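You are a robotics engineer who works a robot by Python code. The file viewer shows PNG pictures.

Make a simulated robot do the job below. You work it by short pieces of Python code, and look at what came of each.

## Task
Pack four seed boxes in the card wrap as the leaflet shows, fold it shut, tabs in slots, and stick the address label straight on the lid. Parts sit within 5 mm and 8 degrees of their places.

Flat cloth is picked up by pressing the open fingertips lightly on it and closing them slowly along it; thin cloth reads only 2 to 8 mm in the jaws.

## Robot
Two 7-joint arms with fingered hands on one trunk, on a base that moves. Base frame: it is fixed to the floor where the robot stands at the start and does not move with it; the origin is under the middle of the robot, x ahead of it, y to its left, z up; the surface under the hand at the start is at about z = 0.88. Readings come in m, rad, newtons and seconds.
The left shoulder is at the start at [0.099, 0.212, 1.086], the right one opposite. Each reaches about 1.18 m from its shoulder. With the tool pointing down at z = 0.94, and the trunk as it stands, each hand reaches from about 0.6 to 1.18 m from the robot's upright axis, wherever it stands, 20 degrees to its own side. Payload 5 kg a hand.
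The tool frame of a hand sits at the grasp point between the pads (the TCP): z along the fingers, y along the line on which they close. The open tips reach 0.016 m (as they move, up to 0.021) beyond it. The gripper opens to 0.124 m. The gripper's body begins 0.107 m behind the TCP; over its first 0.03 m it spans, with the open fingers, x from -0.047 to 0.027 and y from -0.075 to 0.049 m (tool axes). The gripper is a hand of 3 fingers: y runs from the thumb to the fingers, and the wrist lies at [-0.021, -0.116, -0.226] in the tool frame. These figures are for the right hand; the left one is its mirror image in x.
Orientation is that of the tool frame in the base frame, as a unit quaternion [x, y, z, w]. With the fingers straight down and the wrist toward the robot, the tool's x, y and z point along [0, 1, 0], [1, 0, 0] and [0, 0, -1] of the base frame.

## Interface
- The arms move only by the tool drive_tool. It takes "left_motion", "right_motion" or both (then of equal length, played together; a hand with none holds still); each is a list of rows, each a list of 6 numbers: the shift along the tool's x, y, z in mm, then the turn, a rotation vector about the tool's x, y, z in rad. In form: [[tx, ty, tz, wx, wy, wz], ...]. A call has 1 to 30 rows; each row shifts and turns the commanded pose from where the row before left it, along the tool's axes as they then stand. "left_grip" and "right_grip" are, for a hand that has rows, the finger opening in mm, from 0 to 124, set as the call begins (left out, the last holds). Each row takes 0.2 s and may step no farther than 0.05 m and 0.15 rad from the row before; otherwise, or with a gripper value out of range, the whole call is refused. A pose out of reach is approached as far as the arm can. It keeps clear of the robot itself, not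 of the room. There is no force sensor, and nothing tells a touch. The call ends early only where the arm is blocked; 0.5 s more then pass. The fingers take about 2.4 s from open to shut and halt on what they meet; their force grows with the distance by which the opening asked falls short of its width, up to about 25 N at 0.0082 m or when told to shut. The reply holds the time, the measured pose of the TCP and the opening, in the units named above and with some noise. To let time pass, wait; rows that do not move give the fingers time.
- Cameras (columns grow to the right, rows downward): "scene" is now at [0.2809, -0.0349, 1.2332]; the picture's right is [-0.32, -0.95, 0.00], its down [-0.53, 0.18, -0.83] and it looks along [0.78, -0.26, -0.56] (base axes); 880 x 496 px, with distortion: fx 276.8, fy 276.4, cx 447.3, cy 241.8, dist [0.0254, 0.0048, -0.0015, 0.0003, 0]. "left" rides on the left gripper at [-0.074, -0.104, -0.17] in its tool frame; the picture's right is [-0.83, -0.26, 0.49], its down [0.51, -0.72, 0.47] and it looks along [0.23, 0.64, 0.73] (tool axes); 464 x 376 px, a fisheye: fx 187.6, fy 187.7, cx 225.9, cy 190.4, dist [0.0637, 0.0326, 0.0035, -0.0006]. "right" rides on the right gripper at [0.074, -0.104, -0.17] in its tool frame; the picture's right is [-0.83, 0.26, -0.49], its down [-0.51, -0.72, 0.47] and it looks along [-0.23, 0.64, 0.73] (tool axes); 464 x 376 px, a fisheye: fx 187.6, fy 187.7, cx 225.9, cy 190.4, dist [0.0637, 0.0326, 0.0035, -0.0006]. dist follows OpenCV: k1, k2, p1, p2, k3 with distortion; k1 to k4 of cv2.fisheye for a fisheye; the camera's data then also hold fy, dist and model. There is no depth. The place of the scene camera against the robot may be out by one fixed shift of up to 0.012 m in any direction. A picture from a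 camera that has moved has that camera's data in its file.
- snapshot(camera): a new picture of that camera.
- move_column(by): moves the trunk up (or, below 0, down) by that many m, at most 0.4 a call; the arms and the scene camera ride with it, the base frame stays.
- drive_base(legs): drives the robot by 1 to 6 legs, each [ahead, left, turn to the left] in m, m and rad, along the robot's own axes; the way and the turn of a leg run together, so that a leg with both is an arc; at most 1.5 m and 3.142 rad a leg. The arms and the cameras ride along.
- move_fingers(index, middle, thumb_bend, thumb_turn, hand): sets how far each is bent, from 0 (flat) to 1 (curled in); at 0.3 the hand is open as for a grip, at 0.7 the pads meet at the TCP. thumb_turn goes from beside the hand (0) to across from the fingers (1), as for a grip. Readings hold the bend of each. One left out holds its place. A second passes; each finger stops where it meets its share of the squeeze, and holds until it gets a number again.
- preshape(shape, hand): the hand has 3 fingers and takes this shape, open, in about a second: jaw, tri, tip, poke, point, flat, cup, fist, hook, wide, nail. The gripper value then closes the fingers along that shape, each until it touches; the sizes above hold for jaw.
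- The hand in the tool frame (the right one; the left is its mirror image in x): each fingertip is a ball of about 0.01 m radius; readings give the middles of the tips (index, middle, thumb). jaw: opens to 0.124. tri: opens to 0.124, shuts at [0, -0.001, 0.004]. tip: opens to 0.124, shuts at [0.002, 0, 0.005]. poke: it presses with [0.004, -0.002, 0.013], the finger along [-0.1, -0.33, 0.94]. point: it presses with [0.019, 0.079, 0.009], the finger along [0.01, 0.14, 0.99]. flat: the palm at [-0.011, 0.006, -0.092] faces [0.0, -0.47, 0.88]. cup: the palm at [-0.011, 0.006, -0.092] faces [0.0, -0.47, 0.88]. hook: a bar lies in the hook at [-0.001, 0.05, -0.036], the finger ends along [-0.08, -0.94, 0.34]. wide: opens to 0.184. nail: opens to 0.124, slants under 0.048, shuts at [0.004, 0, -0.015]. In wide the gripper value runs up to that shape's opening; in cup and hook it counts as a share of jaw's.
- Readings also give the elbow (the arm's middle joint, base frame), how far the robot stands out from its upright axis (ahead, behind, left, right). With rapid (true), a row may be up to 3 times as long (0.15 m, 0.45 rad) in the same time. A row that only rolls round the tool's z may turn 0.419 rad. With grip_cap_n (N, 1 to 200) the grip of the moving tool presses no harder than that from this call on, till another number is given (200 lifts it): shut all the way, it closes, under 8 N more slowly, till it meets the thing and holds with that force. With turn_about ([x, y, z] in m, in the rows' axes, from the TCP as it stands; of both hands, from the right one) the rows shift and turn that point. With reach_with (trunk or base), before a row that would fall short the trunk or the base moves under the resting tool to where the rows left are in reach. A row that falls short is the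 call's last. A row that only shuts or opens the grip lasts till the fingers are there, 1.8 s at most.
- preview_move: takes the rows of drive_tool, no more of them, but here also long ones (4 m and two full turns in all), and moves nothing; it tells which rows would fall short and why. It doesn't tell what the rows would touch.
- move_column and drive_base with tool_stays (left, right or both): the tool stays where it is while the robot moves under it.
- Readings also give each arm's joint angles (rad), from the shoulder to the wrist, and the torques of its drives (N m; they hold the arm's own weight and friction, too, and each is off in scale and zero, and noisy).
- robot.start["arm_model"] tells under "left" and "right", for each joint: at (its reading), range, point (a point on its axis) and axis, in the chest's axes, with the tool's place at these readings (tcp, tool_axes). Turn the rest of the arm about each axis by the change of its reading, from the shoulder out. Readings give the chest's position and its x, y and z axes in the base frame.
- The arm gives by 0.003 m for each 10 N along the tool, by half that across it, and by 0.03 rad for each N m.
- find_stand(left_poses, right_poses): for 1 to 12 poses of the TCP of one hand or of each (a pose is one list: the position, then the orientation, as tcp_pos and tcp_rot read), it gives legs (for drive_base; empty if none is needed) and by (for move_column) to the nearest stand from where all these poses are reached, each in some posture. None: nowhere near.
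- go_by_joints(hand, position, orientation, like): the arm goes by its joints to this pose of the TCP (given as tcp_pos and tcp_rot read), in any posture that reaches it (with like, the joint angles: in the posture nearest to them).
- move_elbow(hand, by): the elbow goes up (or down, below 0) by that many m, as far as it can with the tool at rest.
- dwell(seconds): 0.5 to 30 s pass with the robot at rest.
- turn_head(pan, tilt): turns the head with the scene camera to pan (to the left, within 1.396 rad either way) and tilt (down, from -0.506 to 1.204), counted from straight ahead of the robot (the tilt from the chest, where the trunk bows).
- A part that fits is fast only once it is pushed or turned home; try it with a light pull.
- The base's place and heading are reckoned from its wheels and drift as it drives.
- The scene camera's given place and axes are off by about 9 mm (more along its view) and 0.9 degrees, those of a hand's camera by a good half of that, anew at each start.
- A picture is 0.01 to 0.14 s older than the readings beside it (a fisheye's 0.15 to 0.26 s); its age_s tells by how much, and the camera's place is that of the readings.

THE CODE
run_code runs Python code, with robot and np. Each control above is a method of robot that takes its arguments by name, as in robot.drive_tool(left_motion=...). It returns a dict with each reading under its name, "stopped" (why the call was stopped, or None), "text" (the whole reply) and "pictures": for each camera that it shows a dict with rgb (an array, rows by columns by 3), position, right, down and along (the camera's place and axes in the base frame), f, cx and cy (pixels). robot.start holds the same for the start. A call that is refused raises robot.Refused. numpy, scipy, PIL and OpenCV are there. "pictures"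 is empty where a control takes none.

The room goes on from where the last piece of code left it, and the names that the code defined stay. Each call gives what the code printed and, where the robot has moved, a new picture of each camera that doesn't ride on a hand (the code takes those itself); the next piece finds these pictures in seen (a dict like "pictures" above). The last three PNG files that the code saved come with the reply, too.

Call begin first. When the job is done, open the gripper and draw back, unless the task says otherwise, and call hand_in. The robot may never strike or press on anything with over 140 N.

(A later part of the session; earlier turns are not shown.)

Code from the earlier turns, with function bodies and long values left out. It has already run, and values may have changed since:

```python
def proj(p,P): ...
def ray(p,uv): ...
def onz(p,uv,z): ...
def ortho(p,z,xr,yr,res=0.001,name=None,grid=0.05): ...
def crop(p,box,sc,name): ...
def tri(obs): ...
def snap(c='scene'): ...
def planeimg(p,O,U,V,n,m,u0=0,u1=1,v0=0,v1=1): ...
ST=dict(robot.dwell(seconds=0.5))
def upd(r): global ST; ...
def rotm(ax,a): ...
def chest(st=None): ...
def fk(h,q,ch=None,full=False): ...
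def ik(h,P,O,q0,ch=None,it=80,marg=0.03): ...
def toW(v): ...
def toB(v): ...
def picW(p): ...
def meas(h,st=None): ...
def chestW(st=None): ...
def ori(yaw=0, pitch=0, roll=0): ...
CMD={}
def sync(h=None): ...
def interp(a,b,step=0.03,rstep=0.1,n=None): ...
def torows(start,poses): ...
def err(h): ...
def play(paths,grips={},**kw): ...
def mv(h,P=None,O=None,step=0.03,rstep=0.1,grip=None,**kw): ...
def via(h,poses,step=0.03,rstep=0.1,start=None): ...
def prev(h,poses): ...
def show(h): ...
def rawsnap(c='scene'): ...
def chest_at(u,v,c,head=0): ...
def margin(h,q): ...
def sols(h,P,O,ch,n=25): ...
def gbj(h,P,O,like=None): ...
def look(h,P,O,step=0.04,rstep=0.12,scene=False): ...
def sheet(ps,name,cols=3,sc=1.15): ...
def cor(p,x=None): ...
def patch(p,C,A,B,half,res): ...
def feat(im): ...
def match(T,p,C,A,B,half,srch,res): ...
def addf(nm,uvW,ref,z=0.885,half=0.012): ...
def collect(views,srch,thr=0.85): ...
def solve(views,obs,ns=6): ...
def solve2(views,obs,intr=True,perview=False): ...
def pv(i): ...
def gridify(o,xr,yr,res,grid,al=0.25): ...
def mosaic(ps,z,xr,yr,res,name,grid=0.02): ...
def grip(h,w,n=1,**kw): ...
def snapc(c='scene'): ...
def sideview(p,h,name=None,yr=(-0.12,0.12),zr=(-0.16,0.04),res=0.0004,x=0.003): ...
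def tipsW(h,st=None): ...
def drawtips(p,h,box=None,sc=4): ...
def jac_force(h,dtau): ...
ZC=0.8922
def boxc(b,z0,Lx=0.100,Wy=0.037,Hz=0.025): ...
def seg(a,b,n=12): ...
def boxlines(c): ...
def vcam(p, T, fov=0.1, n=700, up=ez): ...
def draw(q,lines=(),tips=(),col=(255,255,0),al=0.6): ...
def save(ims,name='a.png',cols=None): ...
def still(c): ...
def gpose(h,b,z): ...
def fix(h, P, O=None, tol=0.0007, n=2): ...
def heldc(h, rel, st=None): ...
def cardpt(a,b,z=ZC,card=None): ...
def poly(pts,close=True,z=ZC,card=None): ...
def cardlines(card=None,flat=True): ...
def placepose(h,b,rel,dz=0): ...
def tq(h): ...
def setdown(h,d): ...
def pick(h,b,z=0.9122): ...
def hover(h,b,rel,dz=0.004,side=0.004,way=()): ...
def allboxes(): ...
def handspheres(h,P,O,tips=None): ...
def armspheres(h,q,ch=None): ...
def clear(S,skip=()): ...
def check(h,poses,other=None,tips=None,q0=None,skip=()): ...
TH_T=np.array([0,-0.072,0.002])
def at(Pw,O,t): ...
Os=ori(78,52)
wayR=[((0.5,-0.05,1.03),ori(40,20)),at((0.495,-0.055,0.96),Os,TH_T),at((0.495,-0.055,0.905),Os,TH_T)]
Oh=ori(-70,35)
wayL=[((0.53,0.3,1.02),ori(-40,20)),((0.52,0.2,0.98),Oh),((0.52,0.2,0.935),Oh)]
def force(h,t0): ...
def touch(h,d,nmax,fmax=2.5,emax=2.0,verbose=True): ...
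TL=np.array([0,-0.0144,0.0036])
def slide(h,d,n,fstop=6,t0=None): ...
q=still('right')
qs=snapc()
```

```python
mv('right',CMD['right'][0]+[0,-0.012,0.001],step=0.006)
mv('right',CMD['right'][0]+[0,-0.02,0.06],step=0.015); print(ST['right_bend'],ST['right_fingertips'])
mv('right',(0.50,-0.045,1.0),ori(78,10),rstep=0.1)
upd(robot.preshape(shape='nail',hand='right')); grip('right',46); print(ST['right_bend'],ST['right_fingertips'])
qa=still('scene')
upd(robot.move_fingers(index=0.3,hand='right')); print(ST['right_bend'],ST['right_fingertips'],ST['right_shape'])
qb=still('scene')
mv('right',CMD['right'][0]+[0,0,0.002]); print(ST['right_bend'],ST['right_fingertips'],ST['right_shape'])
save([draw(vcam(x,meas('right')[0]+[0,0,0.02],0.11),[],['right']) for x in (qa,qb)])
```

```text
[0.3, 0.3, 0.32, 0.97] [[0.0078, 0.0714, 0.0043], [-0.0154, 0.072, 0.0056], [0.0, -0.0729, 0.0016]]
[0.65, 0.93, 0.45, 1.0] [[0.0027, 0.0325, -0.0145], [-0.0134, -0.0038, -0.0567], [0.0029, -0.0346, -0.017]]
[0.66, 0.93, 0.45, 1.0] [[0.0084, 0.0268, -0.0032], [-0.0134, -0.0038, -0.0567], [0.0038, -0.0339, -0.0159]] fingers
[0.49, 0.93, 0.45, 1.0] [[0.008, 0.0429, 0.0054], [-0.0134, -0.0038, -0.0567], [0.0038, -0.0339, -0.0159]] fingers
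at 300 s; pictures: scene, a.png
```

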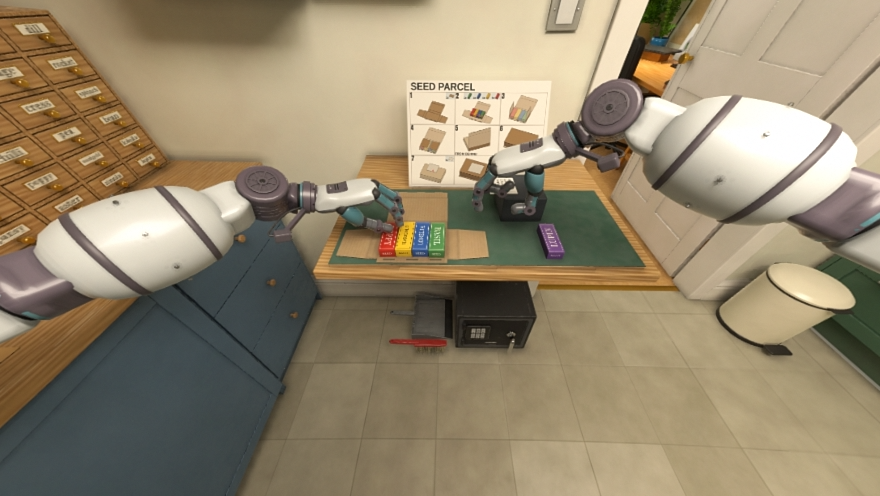

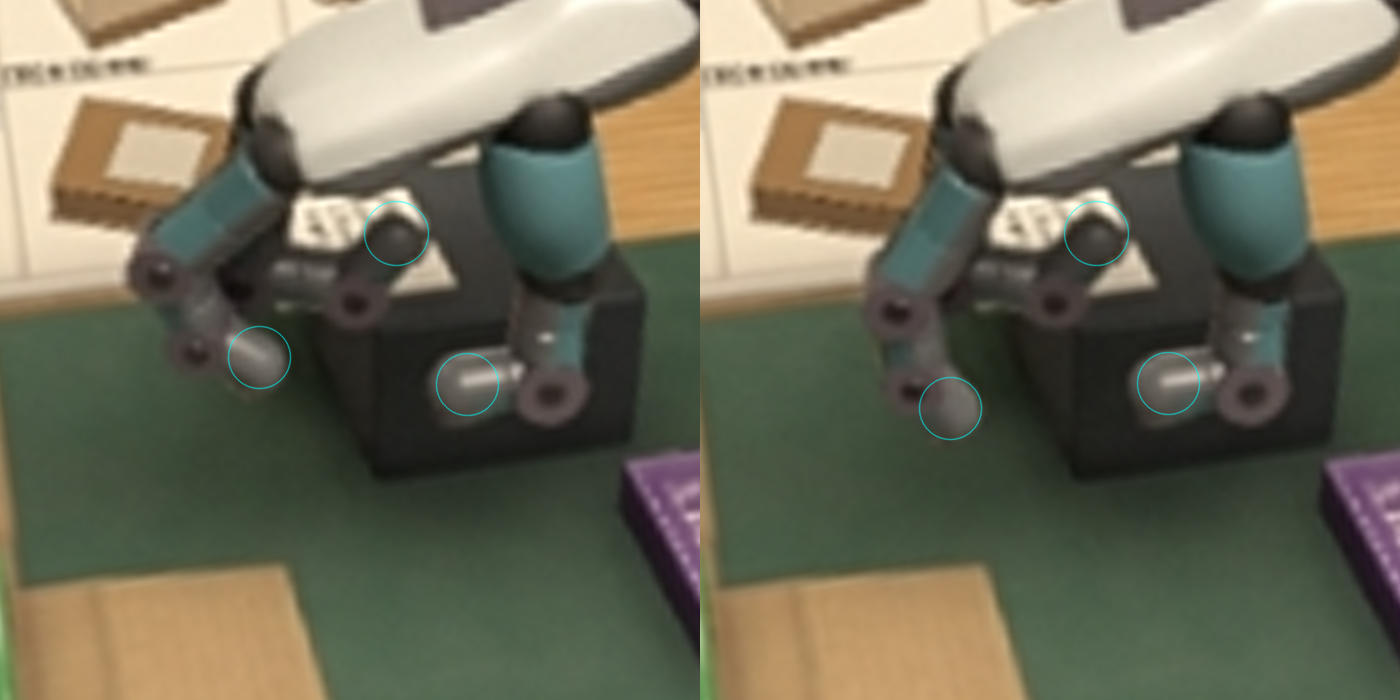

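```python
upd(robot.move_fingers(index=0.95,hand='right')); upd(robot.dwell(seconds=2.5)); print(ST['right_bend'],ST['right_fingertips'])
TN=np.array(ST['right_fingertips'][2]); On=ori(85,2)
way=[at((0.5,-0.056,0.95),On,TN),at((0.5,-0.056,0.912),On,TN)]
check('right',via('right',way))
play({'right':via('right',way,0.015)})
touch('right',(0,0,-0.001),14,fmax=1.5,emax=1.2)
q=still('right'); qs=snapc()
save([draw(vcam(x,(0.495,-0.04,0.90),0.06),[],['right']) for x in (q,qs)])
```

```text
[0.9, 0.93, 0.45, 1.0] [[0.0065, -0.0198, -0.0449], [-0.0134, -0.0038, -0.0567], [0.0038, -0.0339, -0.0159]]
right ikerr 0.0000 margin 0.80 {'table': 0.012, 'pack': 0.039} q [ 1.69  0.77 -1.28  1.64  1.76 -1.09 -0.76]
[ 0.5001 -0.0553  0.9108] e [ 1.   1.5 -1.2] F [0.1 0.4 0.2] [0.95, 0.93, 0.45, 1.0]
[ 0.4993 -0.0557  0.9108] e [ 0.2  1.  -0.2] F [ 0.3 -0.2  0.5] [0.95, 0.93, 0.45, 1.0]
[ 0.4991 -0.0565  0.9091] e [ 0.   0.3 -0.9] F [0.1 0.2 0.1] [0.95, 0.93, 0.45, 1.0]
[ 0.4999 -0.057   0.9085] e [ 0.8 -0.2 -0.5] F [ 0.6 -0.2 -0.5] [0.95, 0.93, 0.45, 1.0]
[ 0.4994 -0.0573  0.9072] e [ 0.3 -0.5 -0.8] F [ 0.3 -0.1 -0.4] [0.95, 0.93, 0.45, 1.0]
[ 0.5006 -0.0567  0.9052] e [ 1.5  0.  -1.8] F [ 0.5  0.3 -0.3] [0.95, 0.93, 0.45, 1.0]
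[ 0.501  -0.0571  0.9049] e [ 1.9 -0.3 -1.1] F [ 0.5  0.  -0.2] [0.95, 0.93, 0.45, 1.0]
[ 0.5007 -0.0563  0.9041] e [ 1.6  0.5 -0.9] F [ 0.5 -0.2  0. ] [0.95, 0.93, 0.45, 1.0]
[ 0.4998 -0.0578  0.9032] e [ 0.7 -1.1 -0.9] F [ 0.7  0.1 -0.9] [0.95, 0.93, 0.45, 1.0]
[ 0.5001 -0.0577  0.903 ] e [ 1.  -0.9 -0.1] F [0.7 0.  0.4] [0.95, 0.93, 0.45, 1.0]
[ 0.5004 -0.0566  0.9037] e [0.4 0.2 0.1] F [ 0.6 -0.1  2.3] [0.95, 0.93, 0.45, 1.0]
[ 0.5007 -0.0563  0.9035] e [0.6 0.4 0.8] F [-0.1 -1.1  4.2] [0.95, 0.93, 0.45, 1.0]
at 314 s; pictures: scene, a.png
```

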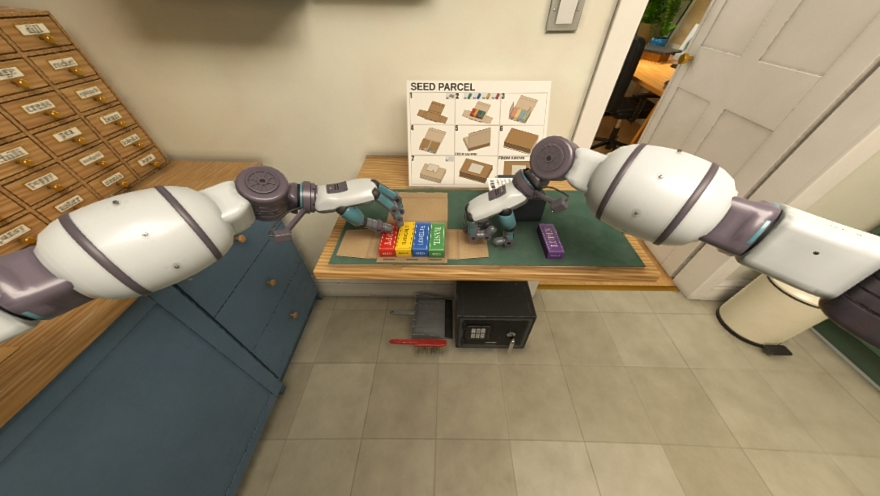

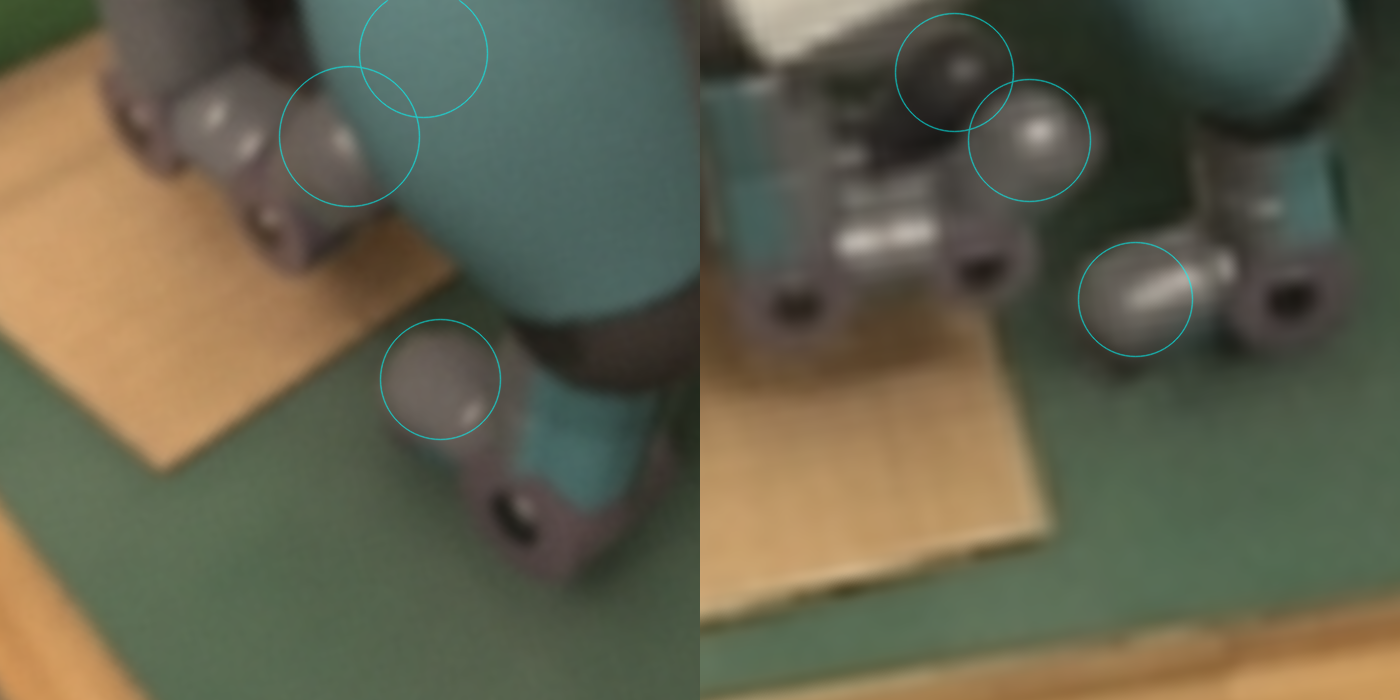

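```python
mv('right',(0.50,-0.045,0.99),ori(85,10),step=0.02)
upd(robot.preshape(shape='nail',hand='right')); upd(robot.dwell(seconds=1.5)); grip('right',58); upd(robot.dwell(seconds=1)); print(ST['right_bend'],ST['right_fingertips'])
TN=np.array(ST['right_fingertips'][2]); On=ori(85,25)
way=[at((0.5,-0.056,0.95),On,TN),at((0.5,-0.056,0.911),On,TN)]
check('right',via('right',way))
play({'right':via('right',way,0.015)})
touch('right',(0,0,-0.001),14,fmax=1.5,emax=1.2)
q=still('right'); qs=snapc()
save([draw(vcam(x,(0.495,-0.04,0.90),0.06),[],['right']) for x in (q,qs)])
```

```text
[0.56, 0.93, 0.44, 1.0] [[0.0011, 0.0376, -0.0074], [-0.0134, -0.0038, -0.0567], [0.0026, -0.0387, -0.0084]]
right ikerr 0.0000 margin 0.76 {'table': 0.011, 'pack': 0.049} q [ 1.49  0.83 -1.08  1.62  2.1  -0.95 -1.08]
[ 0.4992 -0.0558  0.9095] e [-1.4  0.3 -0.3] F [ 0.5  0.3 -0.1] [0.56, 0.93, 0.44, 1.0]
[ 0.5002 -0.0555  0.9095] e [-0.3  0.6  0.7] F [ 0.5  1.1 -0.1] [0.56, 0.93, 0.44, 1.0]
[ 0.4992 -0.0568  0.9073] e [-1.4 -0.7 -0.6] F [ 0.5  0.8 -0.4] [0.56, 0.93, 0.44, 1.0]
[ 0.5008 -0.0548  0.9069] e [0.2 1.2 0.1] F [ 0.8  0.4 -0.2] [0.56, 0.93, 0.44, 1.0]
[ 0.5003 -0.0571  0.9055] e [-0.3 -1.1 -0.3] F [ 0.4 -0.   0. ] [0.56, 0.93, 0.44, 1.0]
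[ 0.5002 -0.0561  0.9042] e [-0.4 -0.1 -0.6] F [0.4 0.3 0.4] [0.56, 0.93, 0.44, 1.0]
[ 0.4993 -0.0568  0.9042] e [-1.3 -0.7  0.3] F [0.5 0.9 0.6] [0.56, 0.93, 0.44, 1.0]
[ 0.5016 -0.0576  0.9023] e [-1.  -1.3 -0.3] F [1.1 0.3 2.3] [0.56, 0.93, 0.43, 1.0]
[ 0.5016 -0.0575  0.9019] e [-1.  -1.2  0.3] F [0.5 1.3 3.1] [0.56, 0.93, 0.43, 1.0]
[ 0.5007 -0.0576  0.9039] e [-1.4 -1.   2.1] F [0.4 1.3 2.9] [0.56, 0.93, 0.43, 1.0]
at 330 s; pictures: scene, a.png
```

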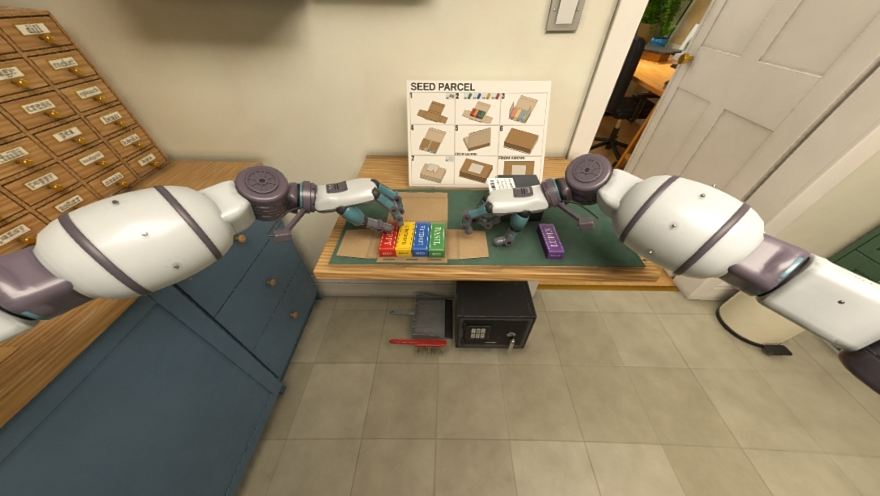

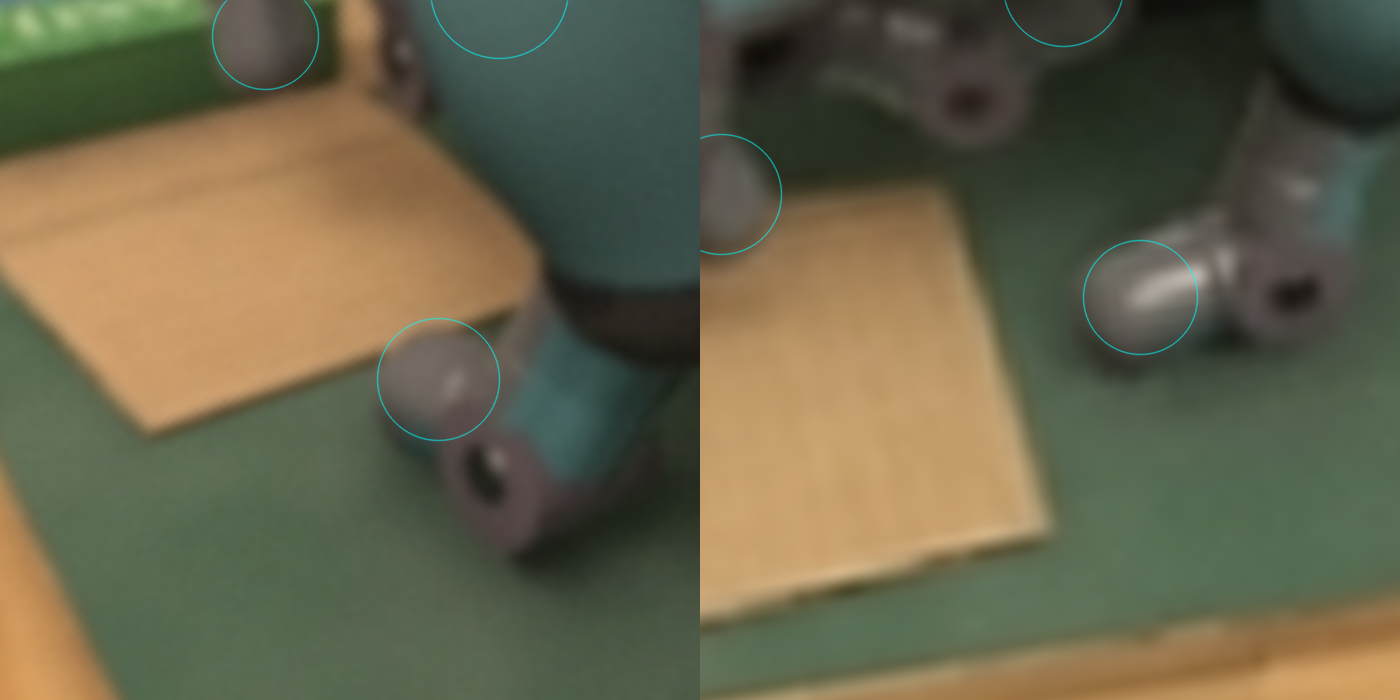

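```python
mv('right',CMD['right'][0]+[0,0,0.0008])
tR=slide('right',(0,0.0025,0),11,fstop=5)
q=still('right'); qs=snapc()
save([draw(vcam(x,(0.495,-0.02,0.90),0.07),cardlines(),[]) for x in (q,qs)])
```

```text
[ 0.5002 -0.0568  0.9023] e [-0.2 -1.   2.8] F [-0.3 -2.9  1.5] [0.56, 0.93, 0.41, 1.0]
[ 0.5016 -0.0543  0.9028] e [-0.2 -1.3  3.1] F [-1.2 -4.4  2.2] [0.56, 0.93, 0.42, 1.0]
[ 0.502  -0.0499  0.9025] e [ 0.2 -0.9  2.7] F [-0.3 -3.2 -0.5] [0.56, 0.93, 0.43, 1.0]
[ 0.5028 -0.0491  0.9032] e [ 0.7 -1.9  2.5] F [ 1.3 -3.3 -0.1] [0.56, 0.93, 0.43, 1.0]
[ 0.5025 -0.0454  0.9032] e [ 0.4 -0.8  2.9] F [ 0.2 -2.9 -0.9] [0.56, 0.93, 0.43, 1.0]
[ 0.5014 -0.0437  0.9021] e [-0.7 -1.5  1.8] F [ 0.5 -3.4 -1. ] [0.56, 0.93, 0.43, 1.0]
[ 0.5014 -0.0402  0.9014] e [ 0.5 -1.   1.8] F [-0.3 -4.5 -0.5] [0.56, 0.93, 0.43, 1.0]
[ 0.5021 -0.0391  0.9023] e [ 1.1 -2.3  2.6] F [-0.5 -7.9  0.7] [0.56, 0.93, 0.43, 1.0]
at 336 s; pictures: scene, a.png
```

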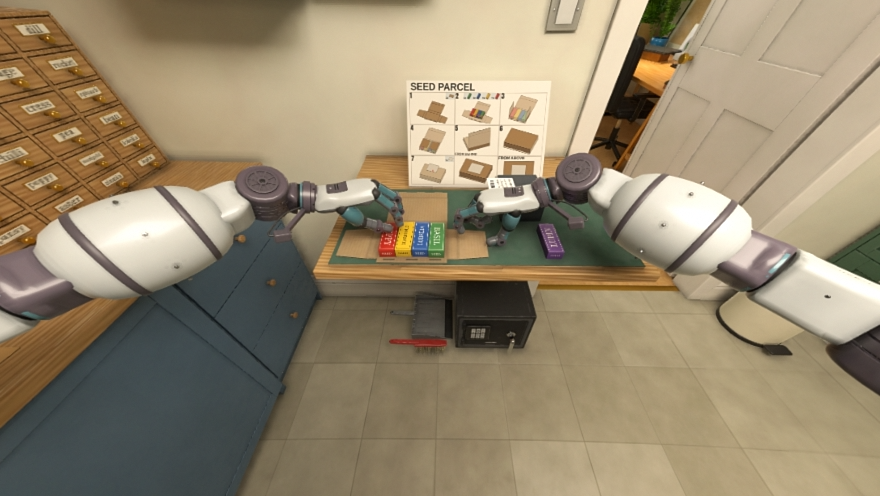

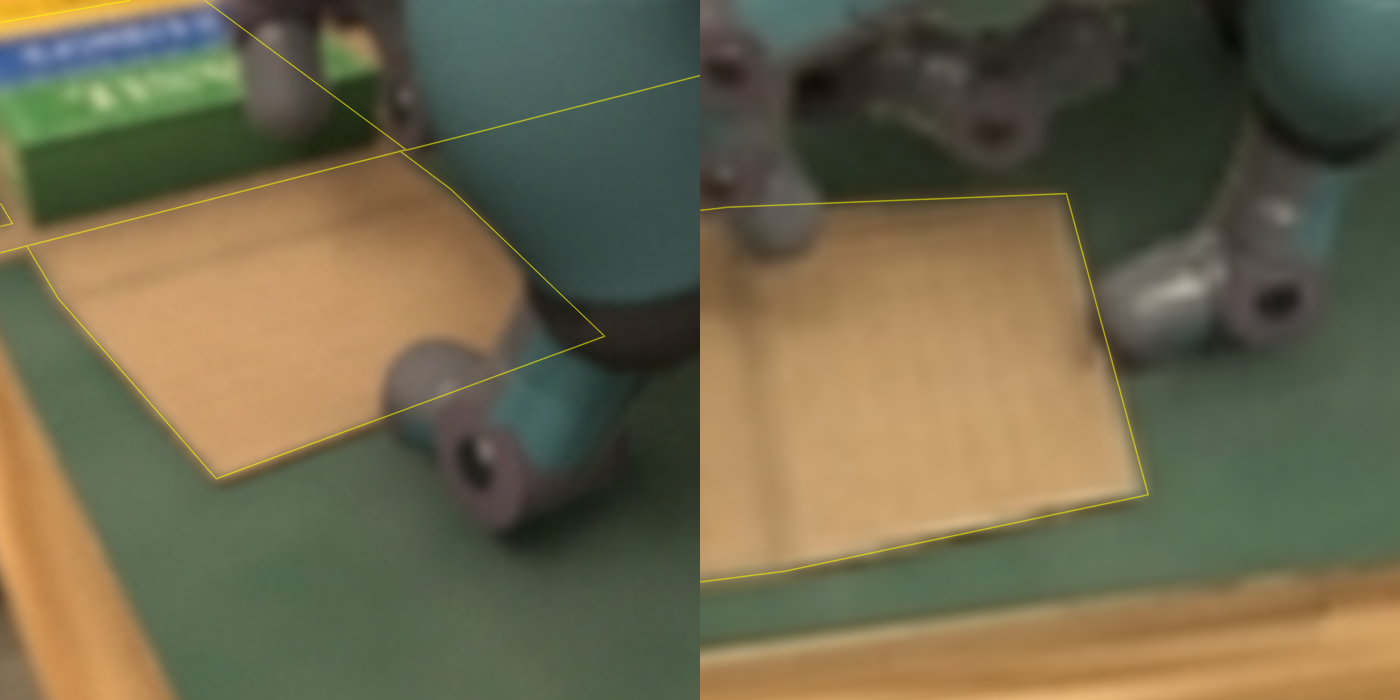

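```python
tR=slide('right',(0,0.0002,0.002),5,fstop=50,t0=tR)
q=still('right'); qs=snapc()
save([draw(vcam(x,(0.495,-0.02,0.90),0.07),cardlines(),[]) for x in (q,qs)])
```

```text
[ 0.5015 -0.0386  0.9038] e [-0.3 -1.8  1. ] F [ 0.4 -7.8 -2.7] [0.56, 0.93, 0.43, 1.0]
[ 0.5017 -0.0385  0.9041] e [-0.2 -1.8 -0.5] F [ 0.  -7.9 -4.5] [0.56, 0.93, 0.43, 1.0]
[ 0.5021 -0.0389  0.9065] e [ 0.3 -2.4 -0.1] F [-0.2 -7.8 -4.6] [0.56, 0.93, 0.43, 1.0]
[ 0.5017 -0.0401  0.9075] e [-0.2 -3.9 -1.1] F [ 0.6 -7.7 -4.5] [0.56, 0.93, 0.43, 1.0]
[ 0.5019 -0.0392  0.9108] e [ 0.  -3.2  0.2] F [-0.5 -7.4 -4.7] [0.56, 0.93, 0.43, 1.0]
at 339 s; pictures: scene, a.png
```

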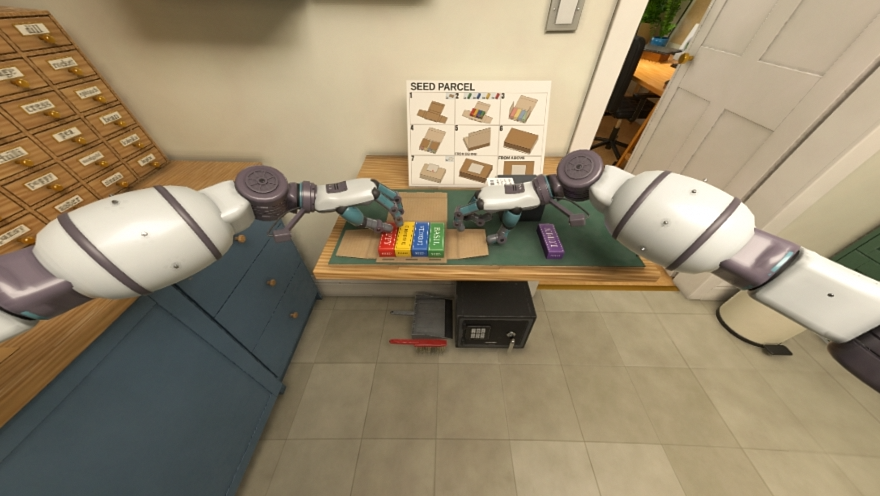

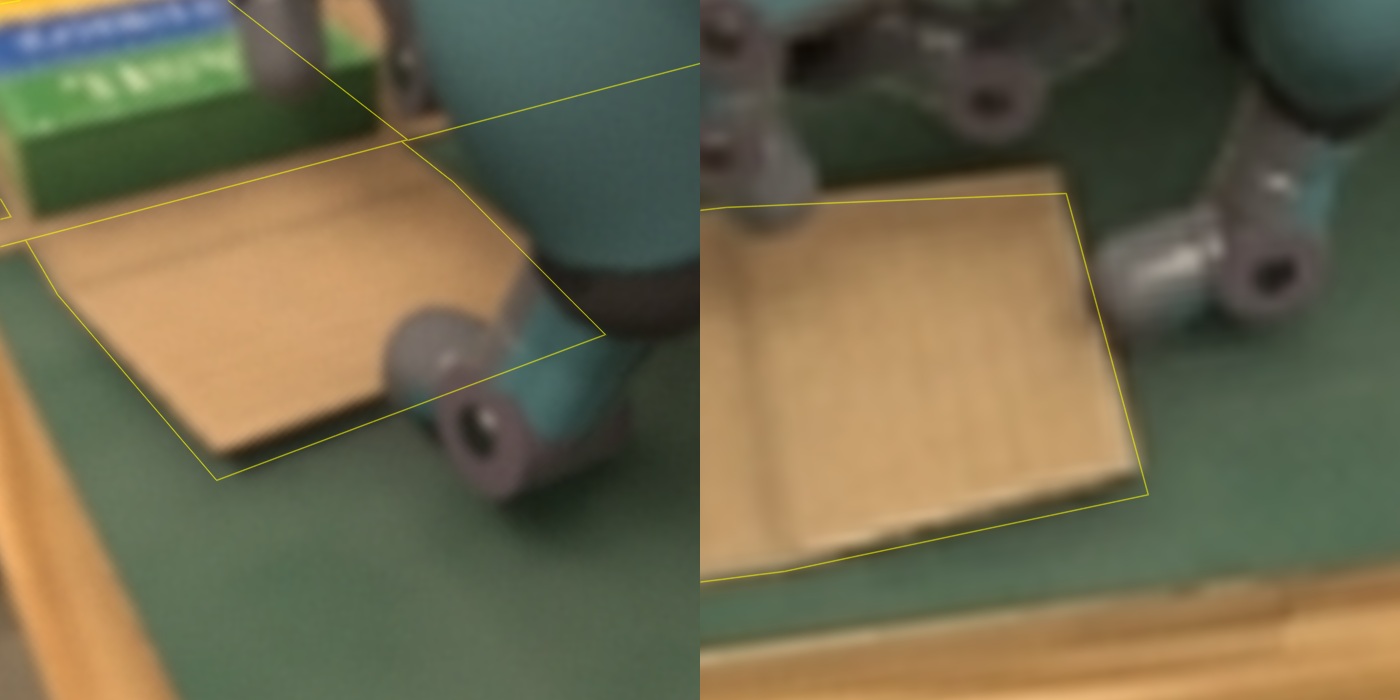

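```python
TN=np.array(ST['right_fingertips'][2])
def thumbcmd(h,T): return CMD[h][0]+CMD[h][1]@T
print(thumbcmd('right',TN))
def arcR(th,Rc): 
    t=np.radians(th); return np.array([0.502,0.0655-Rc*np.cos(t)-0.0055,0.892+Rc*np.sin(t)+0.0105])
for th,Rc in [(8,0.096),(12,0.0955),(16,0.095),(20,0.0945),(25,0.094)]:
    mv('right',*at(arcR(th,Rc),On,TN),step=0.004); print(th,np.round(tipsW('right')[2],4),err('right')[0],np.round(force('right',tR),1))
q=still('right'); qs=snapc()
save([draw(vcam(x,(0.495,0.01,0.92),0.09),cardlines(),[]) for x in (q,qs)])
```

```text
[ 0.50172206 -0.03596945  0.91041964]
8 [ 0.5032 -0.0386  0.9171] [ 1.1 -3.4  1. ] [-0.1 -8.9 -3.8]
12 [ 0.5012 -0.0353  0.9218] [-1.  -1.8 -0.8] [-0.2 -9.9 -3. ]
16 [ 0.5025 -0.0352  0.9291] [ 0.5 -3.8 -0. ] [-0.3 -9.4 -2.8]
20 [ 0.5007 -0.0312  0.9364] [-0.7 -2.2  1.2] [-0.7 -8.8 -1.8]
25 [ 0.5022 -0.025   0.9423] [ 0.1 -1.1  0.5] [-0.  -5.6 -1.9]
at 344 s; pictures: scene, a.png
```

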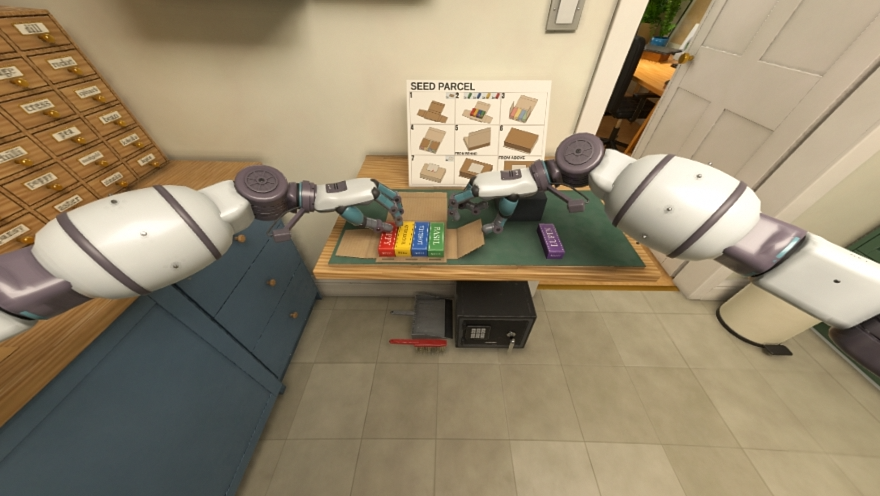

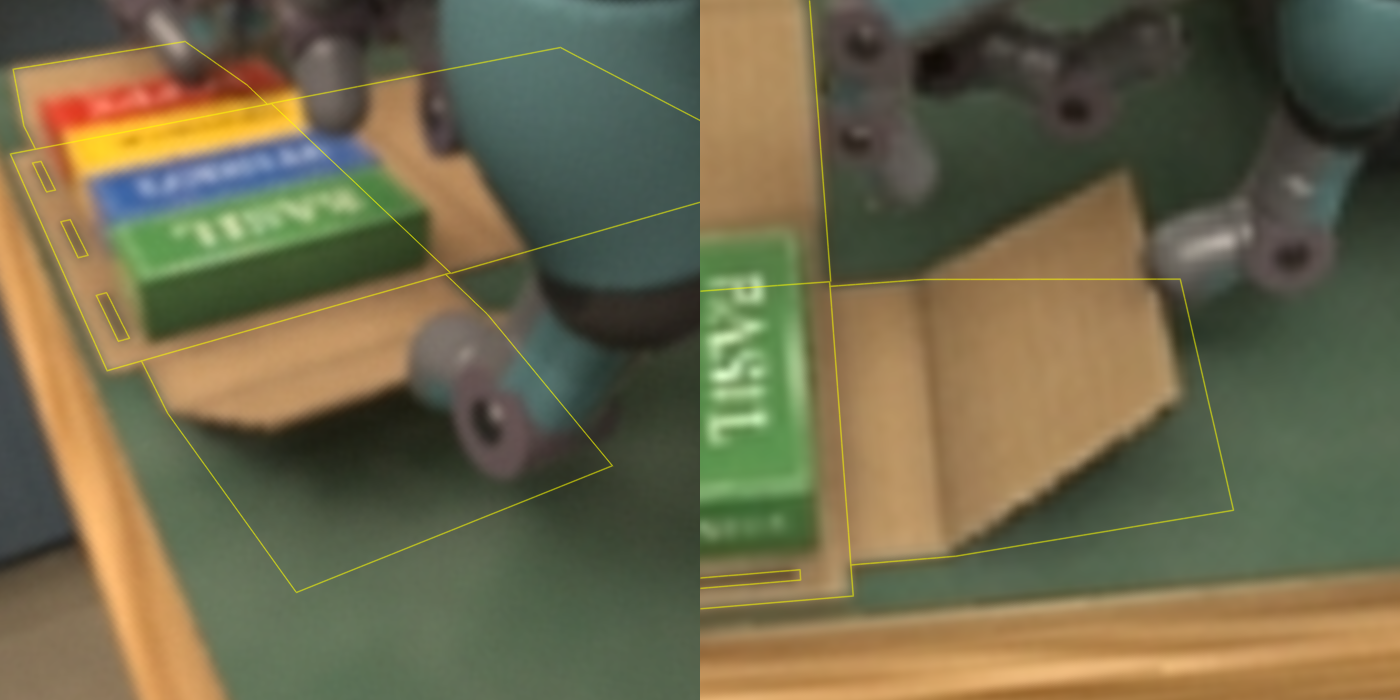

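```python
def arc2(th,Rc): 
    t=np.radians(th); return np.array([0.502,0.038-Rc*np.cos(t)-0.0055,0.892+Rc*np.sin(t)+0.0105])
print(thumbcmd('right',TN),arc2(35,0.0695))
for th,Rc in [(42,0.0695),(50,0.069),(58,0.068),(66,0.067),(74,0.066)]:
    mv('right',*at(arc2(th,Rc),On,TN),step=0.005); print(th,np.round(tipsW('right')[2],4),err('right')[0],np.round(force('right',tR),1))
q=still('right'); qs=snapc()
save([draw(vcam(x,(0.495,0.03,0.93),0.09),cardlines(),[]) for x in (q,qs)])
```

```text
[ 0.502      -0.02519293  0.94222612] [ 0.502      -0.02443107  0.94236356]
42 [ 0.5014 -0.018   0.9492] [0.3 0.4 0.7] [ 0.1 -4.7 -2.9]
50 [ 0.5019 -0.0119  0.957 ] [-0.3 -0.2  0.9] [-1.  -4.8 -2.2]
58 [ 0.5029 -0.005   0.9613] [ 0.7 -1.6  0.3] [-1.4 -5.3 -0.6]
66 [0.5017 0.0058 0.966 ] [-0.  -0.9  0.8] [-0.1 -4.8 -0.8]
74 [0.5033 0.0152 0.9685] [ 1.3 -0.2  1.5] [-0.8 -3.  -4.1]
at 349 s; pictures: scene, a.png
```

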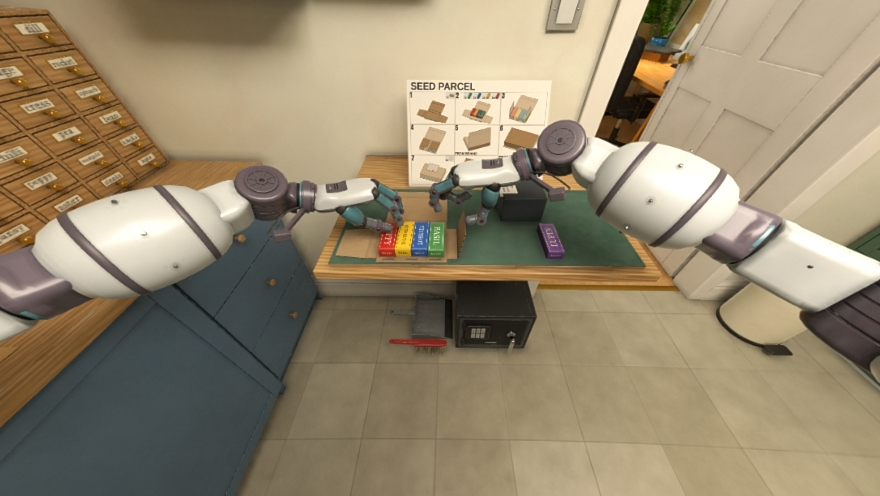

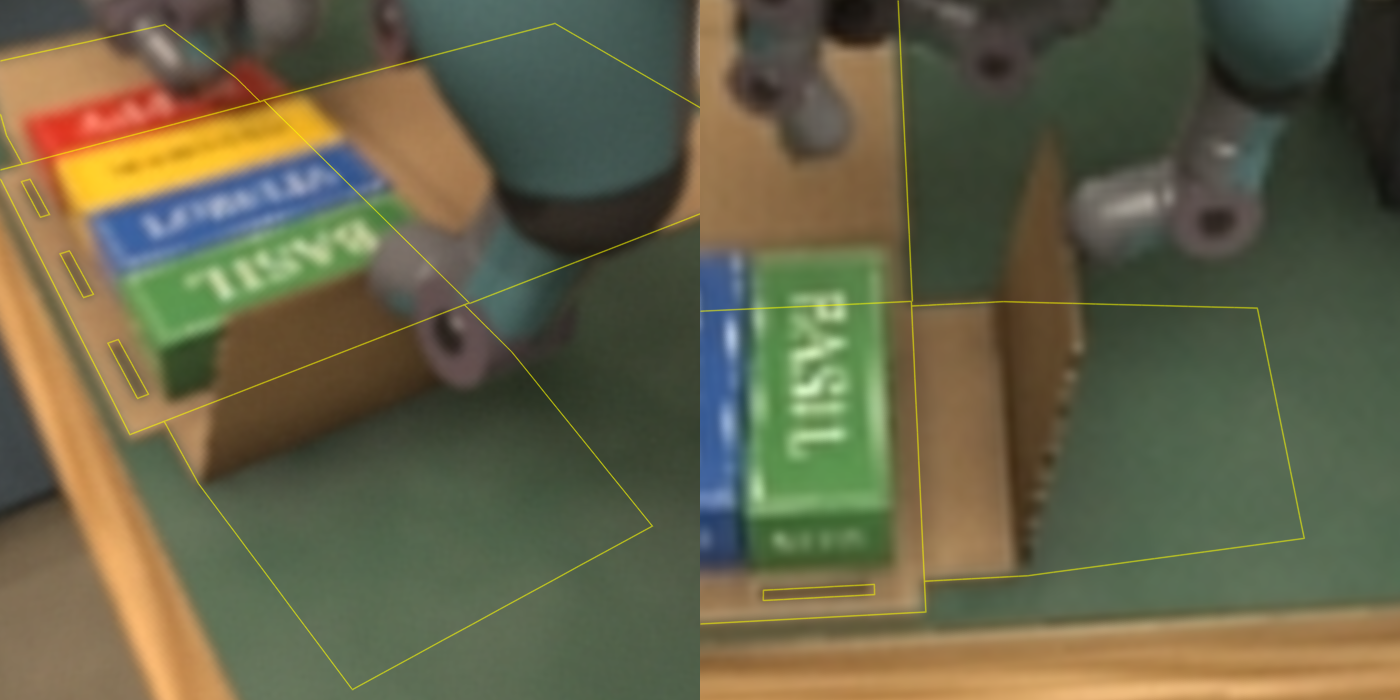

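```python
def sidelines(sgn,a1,a2,card=None):
    # sgn=+1 left, -1 right; a1 wall angle, a2 flap angle (absolute, deg)
    t1,t2=np.radians([a1,a2]); b0=0.0805; b1=b0+0.027*np.cos(t1); z1=ZC+0.027*np.sin(t1); b2=b1+0.0715*np.cos(t2); z2=z1+0.0715*np.sin(t2)
    return [poly([(-0.055,sgn*b0,ZC),(-0.055,sgn*b1,z1),(-0.047,sgn*b2,z2),(0.044,sgn*b2,z2),(0.052,sgn*b1,z1),(0.052,sgn*b0,ZC)],False,card=card),poly([(-0.055,sgn*b1,z1),(0.052,sgn*b1,z1)],False,card=card)]
ims=[]
for v,z in [(0.010,0.945),(-0.005,0.935),(-0.03,0.925)]:
    mv('right',*at((0.502,v,z),On,TN),step=0.008); q=still('right')
    ims.append(draw(vcam(q,(0.495,0.03,0.93),0.08,520),sidelines(-1,0,70),[]))
    qs=snapc(); ims.append(draw(vcam(qs,(0.495,0.03,0.93),0.08,520),sidelines(-1,0,70),[]))
save(ims[0::2]+ims[1::2],cols=3)
```

```text
at 354 s; pictures: scene, a.png
```

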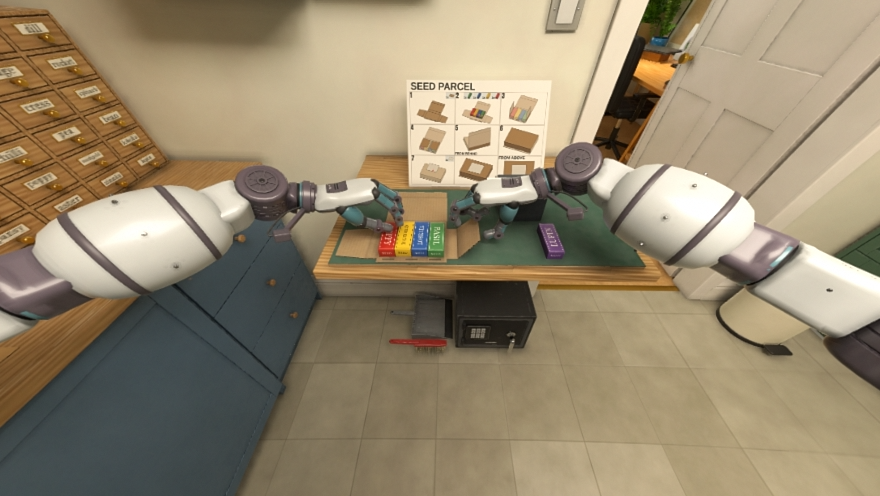

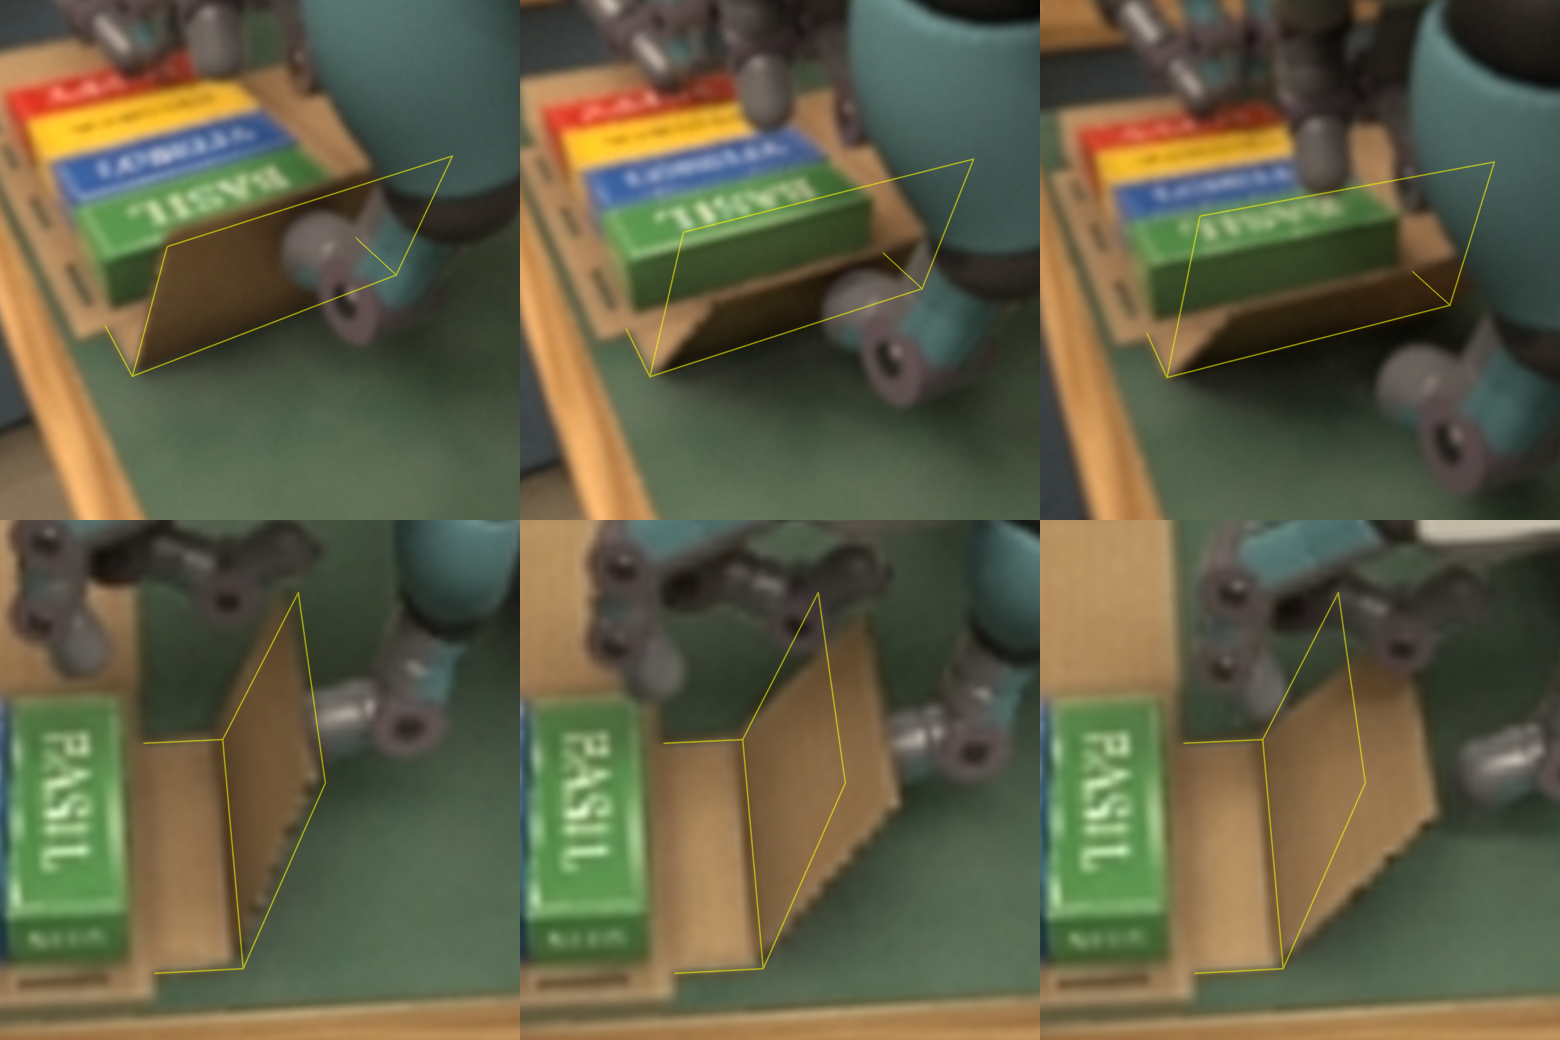

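```python
mv('right',*at((0.495,-0.045,0.93),On,TN),step=0.01)
Os=ori(86,55)
play({'right':via('right',[at((0.495,-0.05,0.96),ori(85,40),TN),at((0.49,-0.05,0.96),Os,TH_T)],0.02,0.08)})
upd(robot.preshape(shape='jaw',hand='right')); upd(robot.dwell(seconds=1.5)); grip('right',124); print(ST['right_bend'],ST['right_fingertips'])
TR=np.array(ST['right_fingertips'][2])
way=[at((0.487,-0.04,0.909),Os,TR),at((0.487,0.015,0.909),Os,TR),at((0.487,0.056,0.912),Os,TR)]
check('right',via('right',way,0.01))
mv('right',*way[0],step=0.012); fix('right',way[0][0],n=1)
ims=[]
for v,z in [(0.012,0.909),(0.022,0.910),(0.032,0.911)]:
    mv('right',CMD['right'][0]+np.array([0.487,v,z])-tipsW('right')[2],step=0.005); print(np.round(tipsW('right')[2],4),err('right')[0],ST['right_bend'])
    q=still('right'); ims.append(draw(vcam(q,(0.495,0.05,0.93),0.08,520),cardlines(flat=False),[]))
    qs=snapc(); ims.append(draw(vcam(qs,(0.495,0.05,0.93),0.08,520),cardlines(flat=False),[]))
save(ims[0::2]+ims[1::2],cols=3)
```

```text
[0.31, 0.3, 0.33, 0.97] [[0.0086, 0.0705, 0.0035], [-0.0168, 0.0706, 0.006], [-0.0005, -0.0717, 0.002]]
right ikerr 0.0001 margin 0.34 {'table': 0.009, 'disp': 0.051, 'lupin': 0.036, 'pack': 0.001, 'arm_table': 0.024, 'arm_disp': 0.047, 'arm_lupin': 0.016, 'other': 0.021} q [ 1.24  0.66 -0.83  1.62  2.42 -0.83 -1.39]
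[0.4881 0.0116 0.9076] [ 0.3  1.2 -0.2] [0.31, 0.3, 0.33, 0.97]
[0.4855 0.0195 0.91  ] [-0.3 -0.1  0.7] [0.31, 0.3, 0.33, 0.97]
[0.4872 0.036  0.9126] [ 0.7  0.  -0.1] [0.31, 0.3, 0.36, 0.97]
at 369 s; pictures: scene, a.png
```

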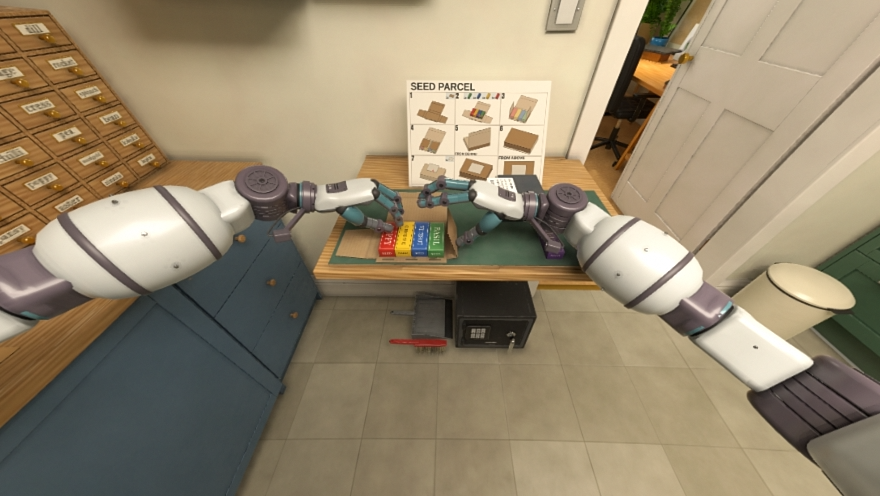

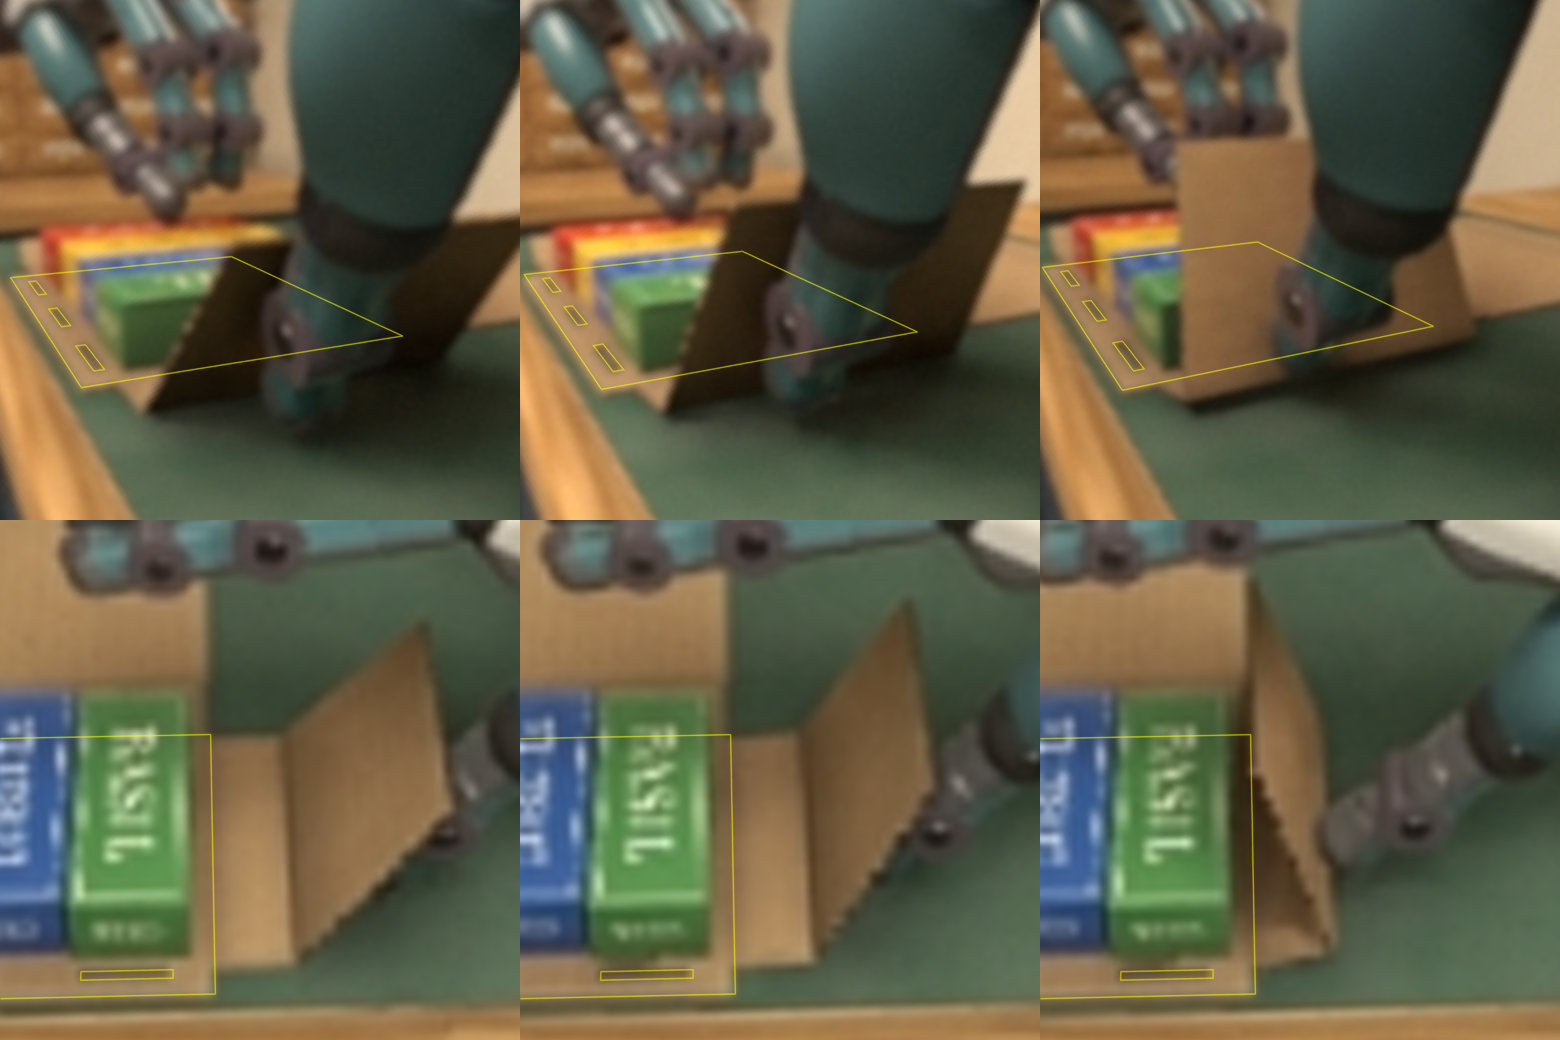

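```python
print(thumbcmd('right',TR))
ims=[]
for d in [(0.003,0.007),(0.005,0.006),(0.005,0.002)]:
    mv('right',CMD['right'][0]+[0,d[0],d[1]],step=0.003); print(np.round(tipsW('right')[2],4),err('right')[0],ST['right_bend'])
    q=still('right'); ims.append(draw(vcam(q,(0.495,0.06,0.92),0.07,520),cardlines(flat=False),[]))
    qs=snapc(); ims.append(draw(vcam(qs,(0.495,0.06,0.92),0.07,520),cardlines(flat=False),[]))
save(ims[0::2]+ims[1::2],cols=3)
```

```text
[0.48816685 0.0336176  0.91139799]
[0.4861 0.0383 0.9193] [-0.4  0.7 -1.3] [0.31, 0.3, 0.38, 0.97]
[0.489 0.044 0.929] [1.2 0.8 0.5] [0.31, 0.3, 0.38, 0.97]
[0.4874 0.047  0.9275] [-0.2 -0.7 -0.9] [0.31, 0.3, 0.38, 0.97]
at 377 s; pictures: scene, a.png
```

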